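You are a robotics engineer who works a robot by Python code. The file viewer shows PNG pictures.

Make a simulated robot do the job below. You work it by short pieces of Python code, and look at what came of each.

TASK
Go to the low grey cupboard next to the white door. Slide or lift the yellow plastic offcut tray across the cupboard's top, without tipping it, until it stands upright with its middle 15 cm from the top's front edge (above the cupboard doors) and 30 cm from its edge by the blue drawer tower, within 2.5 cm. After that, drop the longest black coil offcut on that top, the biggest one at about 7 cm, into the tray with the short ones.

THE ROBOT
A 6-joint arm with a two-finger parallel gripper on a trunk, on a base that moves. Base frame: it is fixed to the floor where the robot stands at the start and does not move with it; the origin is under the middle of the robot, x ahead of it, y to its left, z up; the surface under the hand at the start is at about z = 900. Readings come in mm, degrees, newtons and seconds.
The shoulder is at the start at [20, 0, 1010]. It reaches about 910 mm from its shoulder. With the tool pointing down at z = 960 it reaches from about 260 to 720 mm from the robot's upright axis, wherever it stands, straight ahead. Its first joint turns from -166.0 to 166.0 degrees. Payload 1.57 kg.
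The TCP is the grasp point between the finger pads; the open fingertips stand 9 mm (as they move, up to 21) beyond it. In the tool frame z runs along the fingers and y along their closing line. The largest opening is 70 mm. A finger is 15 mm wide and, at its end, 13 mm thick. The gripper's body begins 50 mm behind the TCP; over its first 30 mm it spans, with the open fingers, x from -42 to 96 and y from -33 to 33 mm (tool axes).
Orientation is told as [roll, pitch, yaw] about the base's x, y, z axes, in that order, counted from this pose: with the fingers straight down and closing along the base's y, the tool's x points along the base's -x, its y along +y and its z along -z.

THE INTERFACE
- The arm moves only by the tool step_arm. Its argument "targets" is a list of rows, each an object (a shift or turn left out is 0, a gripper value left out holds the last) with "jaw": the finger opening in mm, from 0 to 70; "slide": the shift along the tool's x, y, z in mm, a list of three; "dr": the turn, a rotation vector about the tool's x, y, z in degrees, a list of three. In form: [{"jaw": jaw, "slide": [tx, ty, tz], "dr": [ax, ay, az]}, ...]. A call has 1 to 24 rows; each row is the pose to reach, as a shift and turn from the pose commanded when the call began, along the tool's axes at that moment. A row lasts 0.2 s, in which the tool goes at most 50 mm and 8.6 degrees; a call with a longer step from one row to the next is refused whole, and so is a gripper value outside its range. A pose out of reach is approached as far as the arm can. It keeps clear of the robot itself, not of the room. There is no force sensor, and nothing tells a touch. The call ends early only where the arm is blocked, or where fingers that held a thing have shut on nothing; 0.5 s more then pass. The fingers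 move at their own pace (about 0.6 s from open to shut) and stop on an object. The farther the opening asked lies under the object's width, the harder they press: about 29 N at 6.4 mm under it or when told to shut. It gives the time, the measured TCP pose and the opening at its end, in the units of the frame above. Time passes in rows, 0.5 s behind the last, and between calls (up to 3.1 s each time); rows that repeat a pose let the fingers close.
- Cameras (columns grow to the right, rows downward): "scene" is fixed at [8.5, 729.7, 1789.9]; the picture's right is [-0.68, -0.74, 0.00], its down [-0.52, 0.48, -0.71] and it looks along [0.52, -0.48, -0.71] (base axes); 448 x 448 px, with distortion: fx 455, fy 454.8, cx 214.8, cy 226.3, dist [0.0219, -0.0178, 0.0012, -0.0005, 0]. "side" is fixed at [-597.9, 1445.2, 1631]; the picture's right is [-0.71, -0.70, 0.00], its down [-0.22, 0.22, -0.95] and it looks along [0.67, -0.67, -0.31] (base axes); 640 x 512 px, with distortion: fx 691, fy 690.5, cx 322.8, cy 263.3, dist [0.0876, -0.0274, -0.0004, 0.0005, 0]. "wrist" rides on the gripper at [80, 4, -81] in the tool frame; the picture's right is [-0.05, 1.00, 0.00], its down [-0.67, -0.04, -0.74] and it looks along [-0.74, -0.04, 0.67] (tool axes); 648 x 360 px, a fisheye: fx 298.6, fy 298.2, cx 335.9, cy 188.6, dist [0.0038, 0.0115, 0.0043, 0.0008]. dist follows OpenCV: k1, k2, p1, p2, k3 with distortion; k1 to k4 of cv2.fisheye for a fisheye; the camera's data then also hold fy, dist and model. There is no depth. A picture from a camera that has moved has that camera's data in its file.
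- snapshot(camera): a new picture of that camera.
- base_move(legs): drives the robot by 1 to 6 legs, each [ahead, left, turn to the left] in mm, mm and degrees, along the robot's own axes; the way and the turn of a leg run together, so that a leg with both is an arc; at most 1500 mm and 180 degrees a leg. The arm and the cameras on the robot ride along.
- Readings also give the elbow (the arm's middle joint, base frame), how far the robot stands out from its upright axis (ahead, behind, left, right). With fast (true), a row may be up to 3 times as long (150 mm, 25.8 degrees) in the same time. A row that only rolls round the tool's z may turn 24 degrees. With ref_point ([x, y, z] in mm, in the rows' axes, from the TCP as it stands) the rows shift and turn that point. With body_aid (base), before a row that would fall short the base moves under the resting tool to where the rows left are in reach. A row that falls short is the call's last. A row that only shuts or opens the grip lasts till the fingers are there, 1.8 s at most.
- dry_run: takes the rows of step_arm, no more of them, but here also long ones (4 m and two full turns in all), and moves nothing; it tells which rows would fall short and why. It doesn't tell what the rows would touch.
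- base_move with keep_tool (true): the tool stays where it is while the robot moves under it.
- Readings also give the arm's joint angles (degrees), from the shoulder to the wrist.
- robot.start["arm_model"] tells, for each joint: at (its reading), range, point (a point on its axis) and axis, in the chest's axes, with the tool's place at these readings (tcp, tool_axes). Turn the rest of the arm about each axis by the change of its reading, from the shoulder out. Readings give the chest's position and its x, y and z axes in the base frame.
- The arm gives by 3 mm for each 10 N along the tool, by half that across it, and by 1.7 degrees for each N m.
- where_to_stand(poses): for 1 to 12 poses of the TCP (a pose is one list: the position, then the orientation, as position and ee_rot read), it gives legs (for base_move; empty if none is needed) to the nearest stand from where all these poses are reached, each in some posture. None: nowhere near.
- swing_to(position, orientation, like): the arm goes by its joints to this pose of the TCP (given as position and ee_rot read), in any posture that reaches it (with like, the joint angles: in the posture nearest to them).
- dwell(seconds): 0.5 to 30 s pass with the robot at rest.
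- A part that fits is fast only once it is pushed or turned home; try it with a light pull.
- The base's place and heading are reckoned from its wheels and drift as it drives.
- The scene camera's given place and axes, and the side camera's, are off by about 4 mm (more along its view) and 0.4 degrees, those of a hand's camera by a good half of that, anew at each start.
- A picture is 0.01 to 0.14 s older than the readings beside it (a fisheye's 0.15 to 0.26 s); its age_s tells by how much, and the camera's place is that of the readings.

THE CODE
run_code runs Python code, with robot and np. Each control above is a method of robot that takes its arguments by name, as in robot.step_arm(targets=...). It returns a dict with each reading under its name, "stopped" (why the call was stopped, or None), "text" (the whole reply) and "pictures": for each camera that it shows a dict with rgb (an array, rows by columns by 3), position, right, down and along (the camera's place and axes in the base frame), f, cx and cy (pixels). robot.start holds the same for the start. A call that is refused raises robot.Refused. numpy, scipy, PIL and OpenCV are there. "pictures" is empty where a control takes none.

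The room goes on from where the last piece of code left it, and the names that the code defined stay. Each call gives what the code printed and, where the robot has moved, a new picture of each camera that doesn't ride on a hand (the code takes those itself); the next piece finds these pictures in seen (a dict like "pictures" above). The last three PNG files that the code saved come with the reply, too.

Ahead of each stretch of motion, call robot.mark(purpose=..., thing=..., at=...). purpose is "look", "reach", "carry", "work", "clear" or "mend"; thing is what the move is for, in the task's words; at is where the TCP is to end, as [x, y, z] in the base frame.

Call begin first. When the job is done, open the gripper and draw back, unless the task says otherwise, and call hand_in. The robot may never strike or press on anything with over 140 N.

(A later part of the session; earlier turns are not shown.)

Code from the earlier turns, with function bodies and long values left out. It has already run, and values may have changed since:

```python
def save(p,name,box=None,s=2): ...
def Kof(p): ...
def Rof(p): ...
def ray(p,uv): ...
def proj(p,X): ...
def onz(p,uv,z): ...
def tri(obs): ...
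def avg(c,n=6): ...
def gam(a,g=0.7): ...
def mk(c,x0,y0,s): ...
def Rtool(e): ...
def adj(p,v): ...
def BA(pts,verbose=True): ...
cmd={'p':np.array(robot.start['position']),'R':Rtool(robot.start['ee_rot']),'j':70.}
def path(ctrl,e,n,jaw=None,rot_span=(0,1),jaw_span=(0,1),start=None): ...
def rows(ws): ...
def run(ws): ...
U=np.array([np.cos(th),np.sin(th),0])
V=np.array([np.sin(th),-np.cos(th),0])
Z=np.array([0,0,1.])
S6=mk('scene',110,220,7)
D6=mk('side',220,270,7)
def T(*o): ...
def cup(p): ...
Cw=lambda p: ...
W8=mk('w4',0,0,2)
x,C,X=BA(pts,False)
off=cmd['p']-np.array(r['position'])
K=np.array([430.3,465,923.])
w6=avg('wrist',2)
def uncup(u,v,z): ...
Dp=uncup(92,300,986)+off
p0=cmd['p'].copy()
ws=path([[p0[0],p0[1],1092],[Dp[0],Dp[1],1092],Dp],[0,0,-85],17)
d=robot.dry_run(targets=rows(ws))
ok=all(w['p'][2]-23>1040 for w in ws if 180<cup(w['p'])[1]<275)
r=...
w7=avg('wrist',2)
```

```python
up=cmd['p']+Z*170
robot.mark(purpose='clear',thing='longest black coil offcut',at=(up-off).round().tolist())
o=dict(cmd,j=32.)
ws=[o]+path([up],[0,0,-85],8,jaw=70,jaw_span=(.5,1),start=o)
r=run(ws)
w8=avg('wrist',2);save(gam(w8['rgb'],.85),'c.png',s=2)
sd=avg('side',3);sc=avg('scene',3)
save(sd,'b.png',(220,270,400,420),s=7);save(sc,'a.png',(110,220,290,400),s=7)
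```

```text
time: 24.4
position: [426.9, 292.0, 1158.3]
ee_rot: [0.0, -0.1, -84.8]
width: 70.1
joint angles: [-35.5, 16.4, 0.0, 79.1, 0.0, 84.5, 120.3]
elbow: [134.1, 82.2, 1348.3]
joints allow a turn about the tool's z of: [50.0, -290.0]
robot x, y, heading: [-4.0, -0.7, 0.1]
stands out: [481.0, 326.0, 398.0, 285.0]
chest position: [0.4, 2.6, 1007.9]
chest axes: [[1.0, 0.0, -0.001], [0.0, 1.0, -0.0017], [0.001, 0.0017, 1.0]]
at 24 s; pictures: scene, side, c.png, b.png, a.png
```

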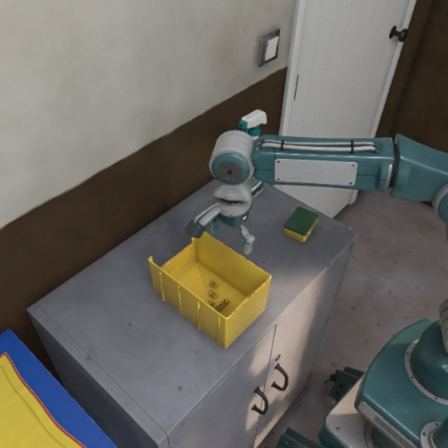

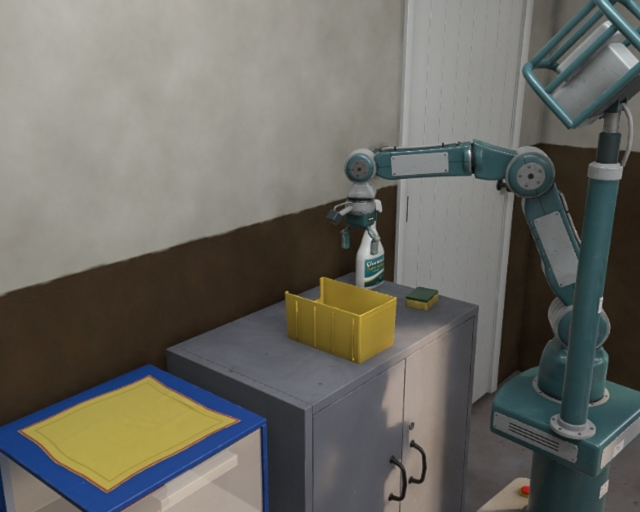

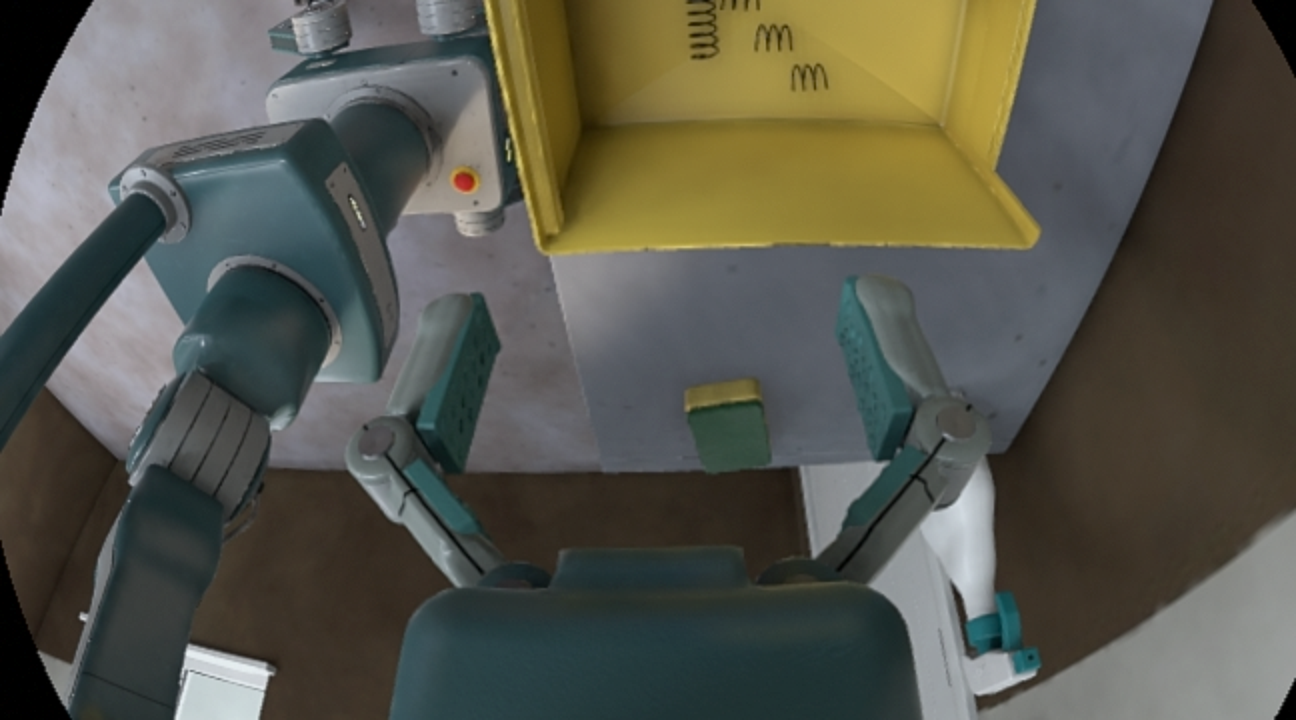

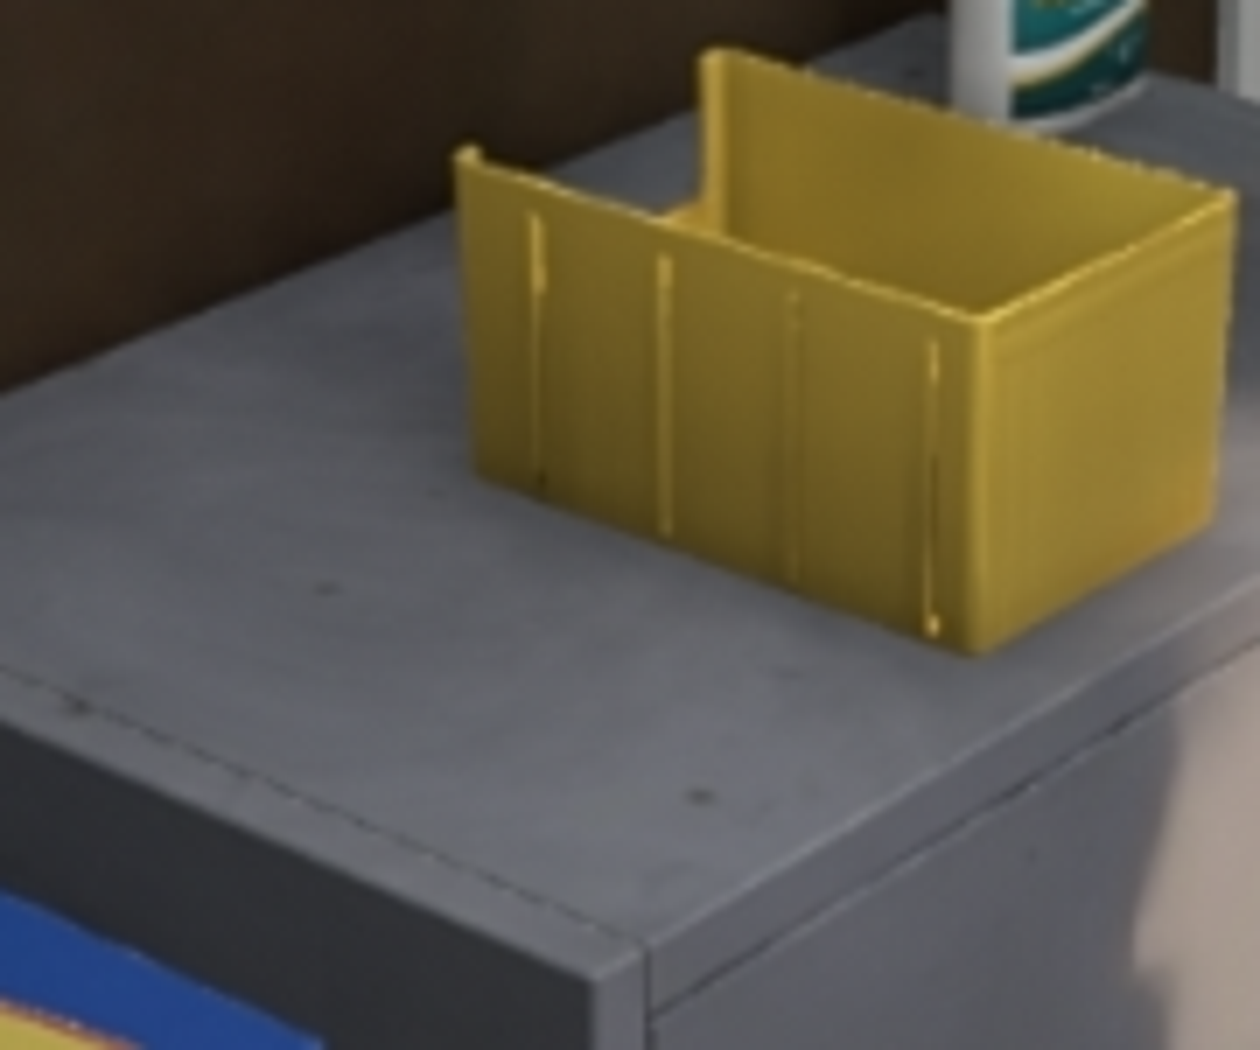

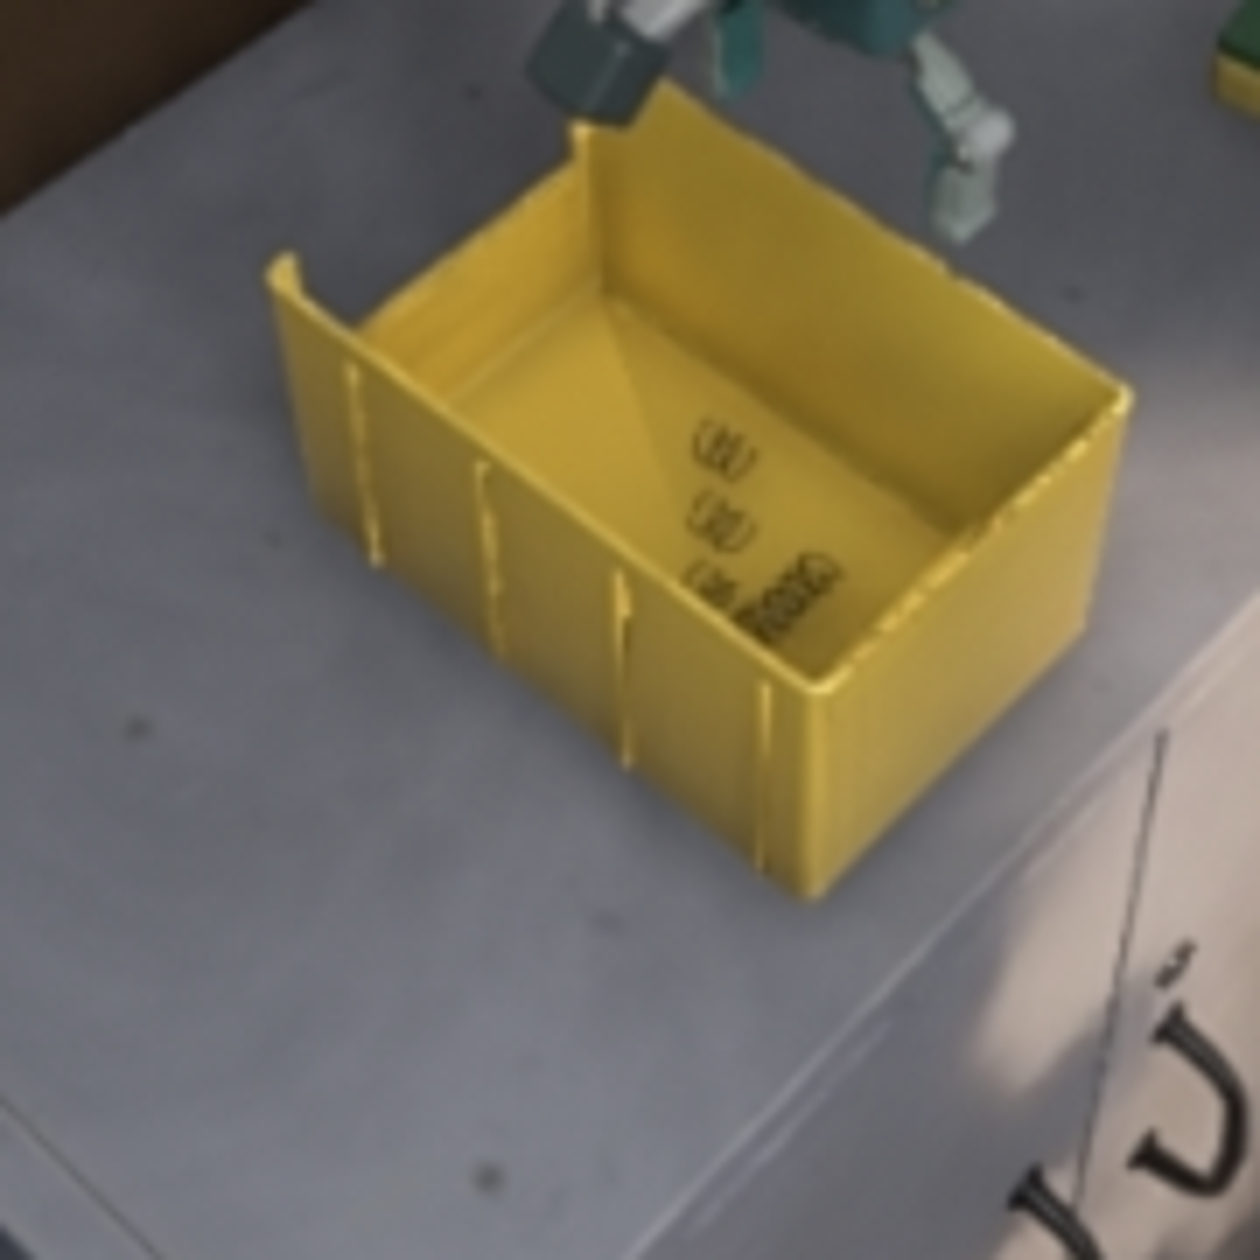

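```python
t={'rNL':T(S6(815,694),D6(980,322)),'rNR':T(S6(1134,395),D6(1237,192)),'rFL':T(S6(265,272),D6(454,155)),'bNL':T(S6(810,903),D6(977,657)),'bNR':T(S6(1085,630),D6(1213,520))}
for k,v in t.items(): print(k,cup(v[0]))
print('mid',cup((t['rNR'][0]+t['rFL'][0])/2))
```

```text
rNL [  34.35  228.72 1023.3 ]
rNR [  32.75  374.43 1025.5 ]
rFL [ 265.56  228.37 1024.6 ]
bNL [ 36.08 233.09 901.6 ]
bNR [ 35.3  370.54 902.5 ]
mid [ 149.16  301.4  1025.05]
at 24 s; pictures: none, as the robot has not moved
```

Request:
hand_in()

```text
Handed in.
```

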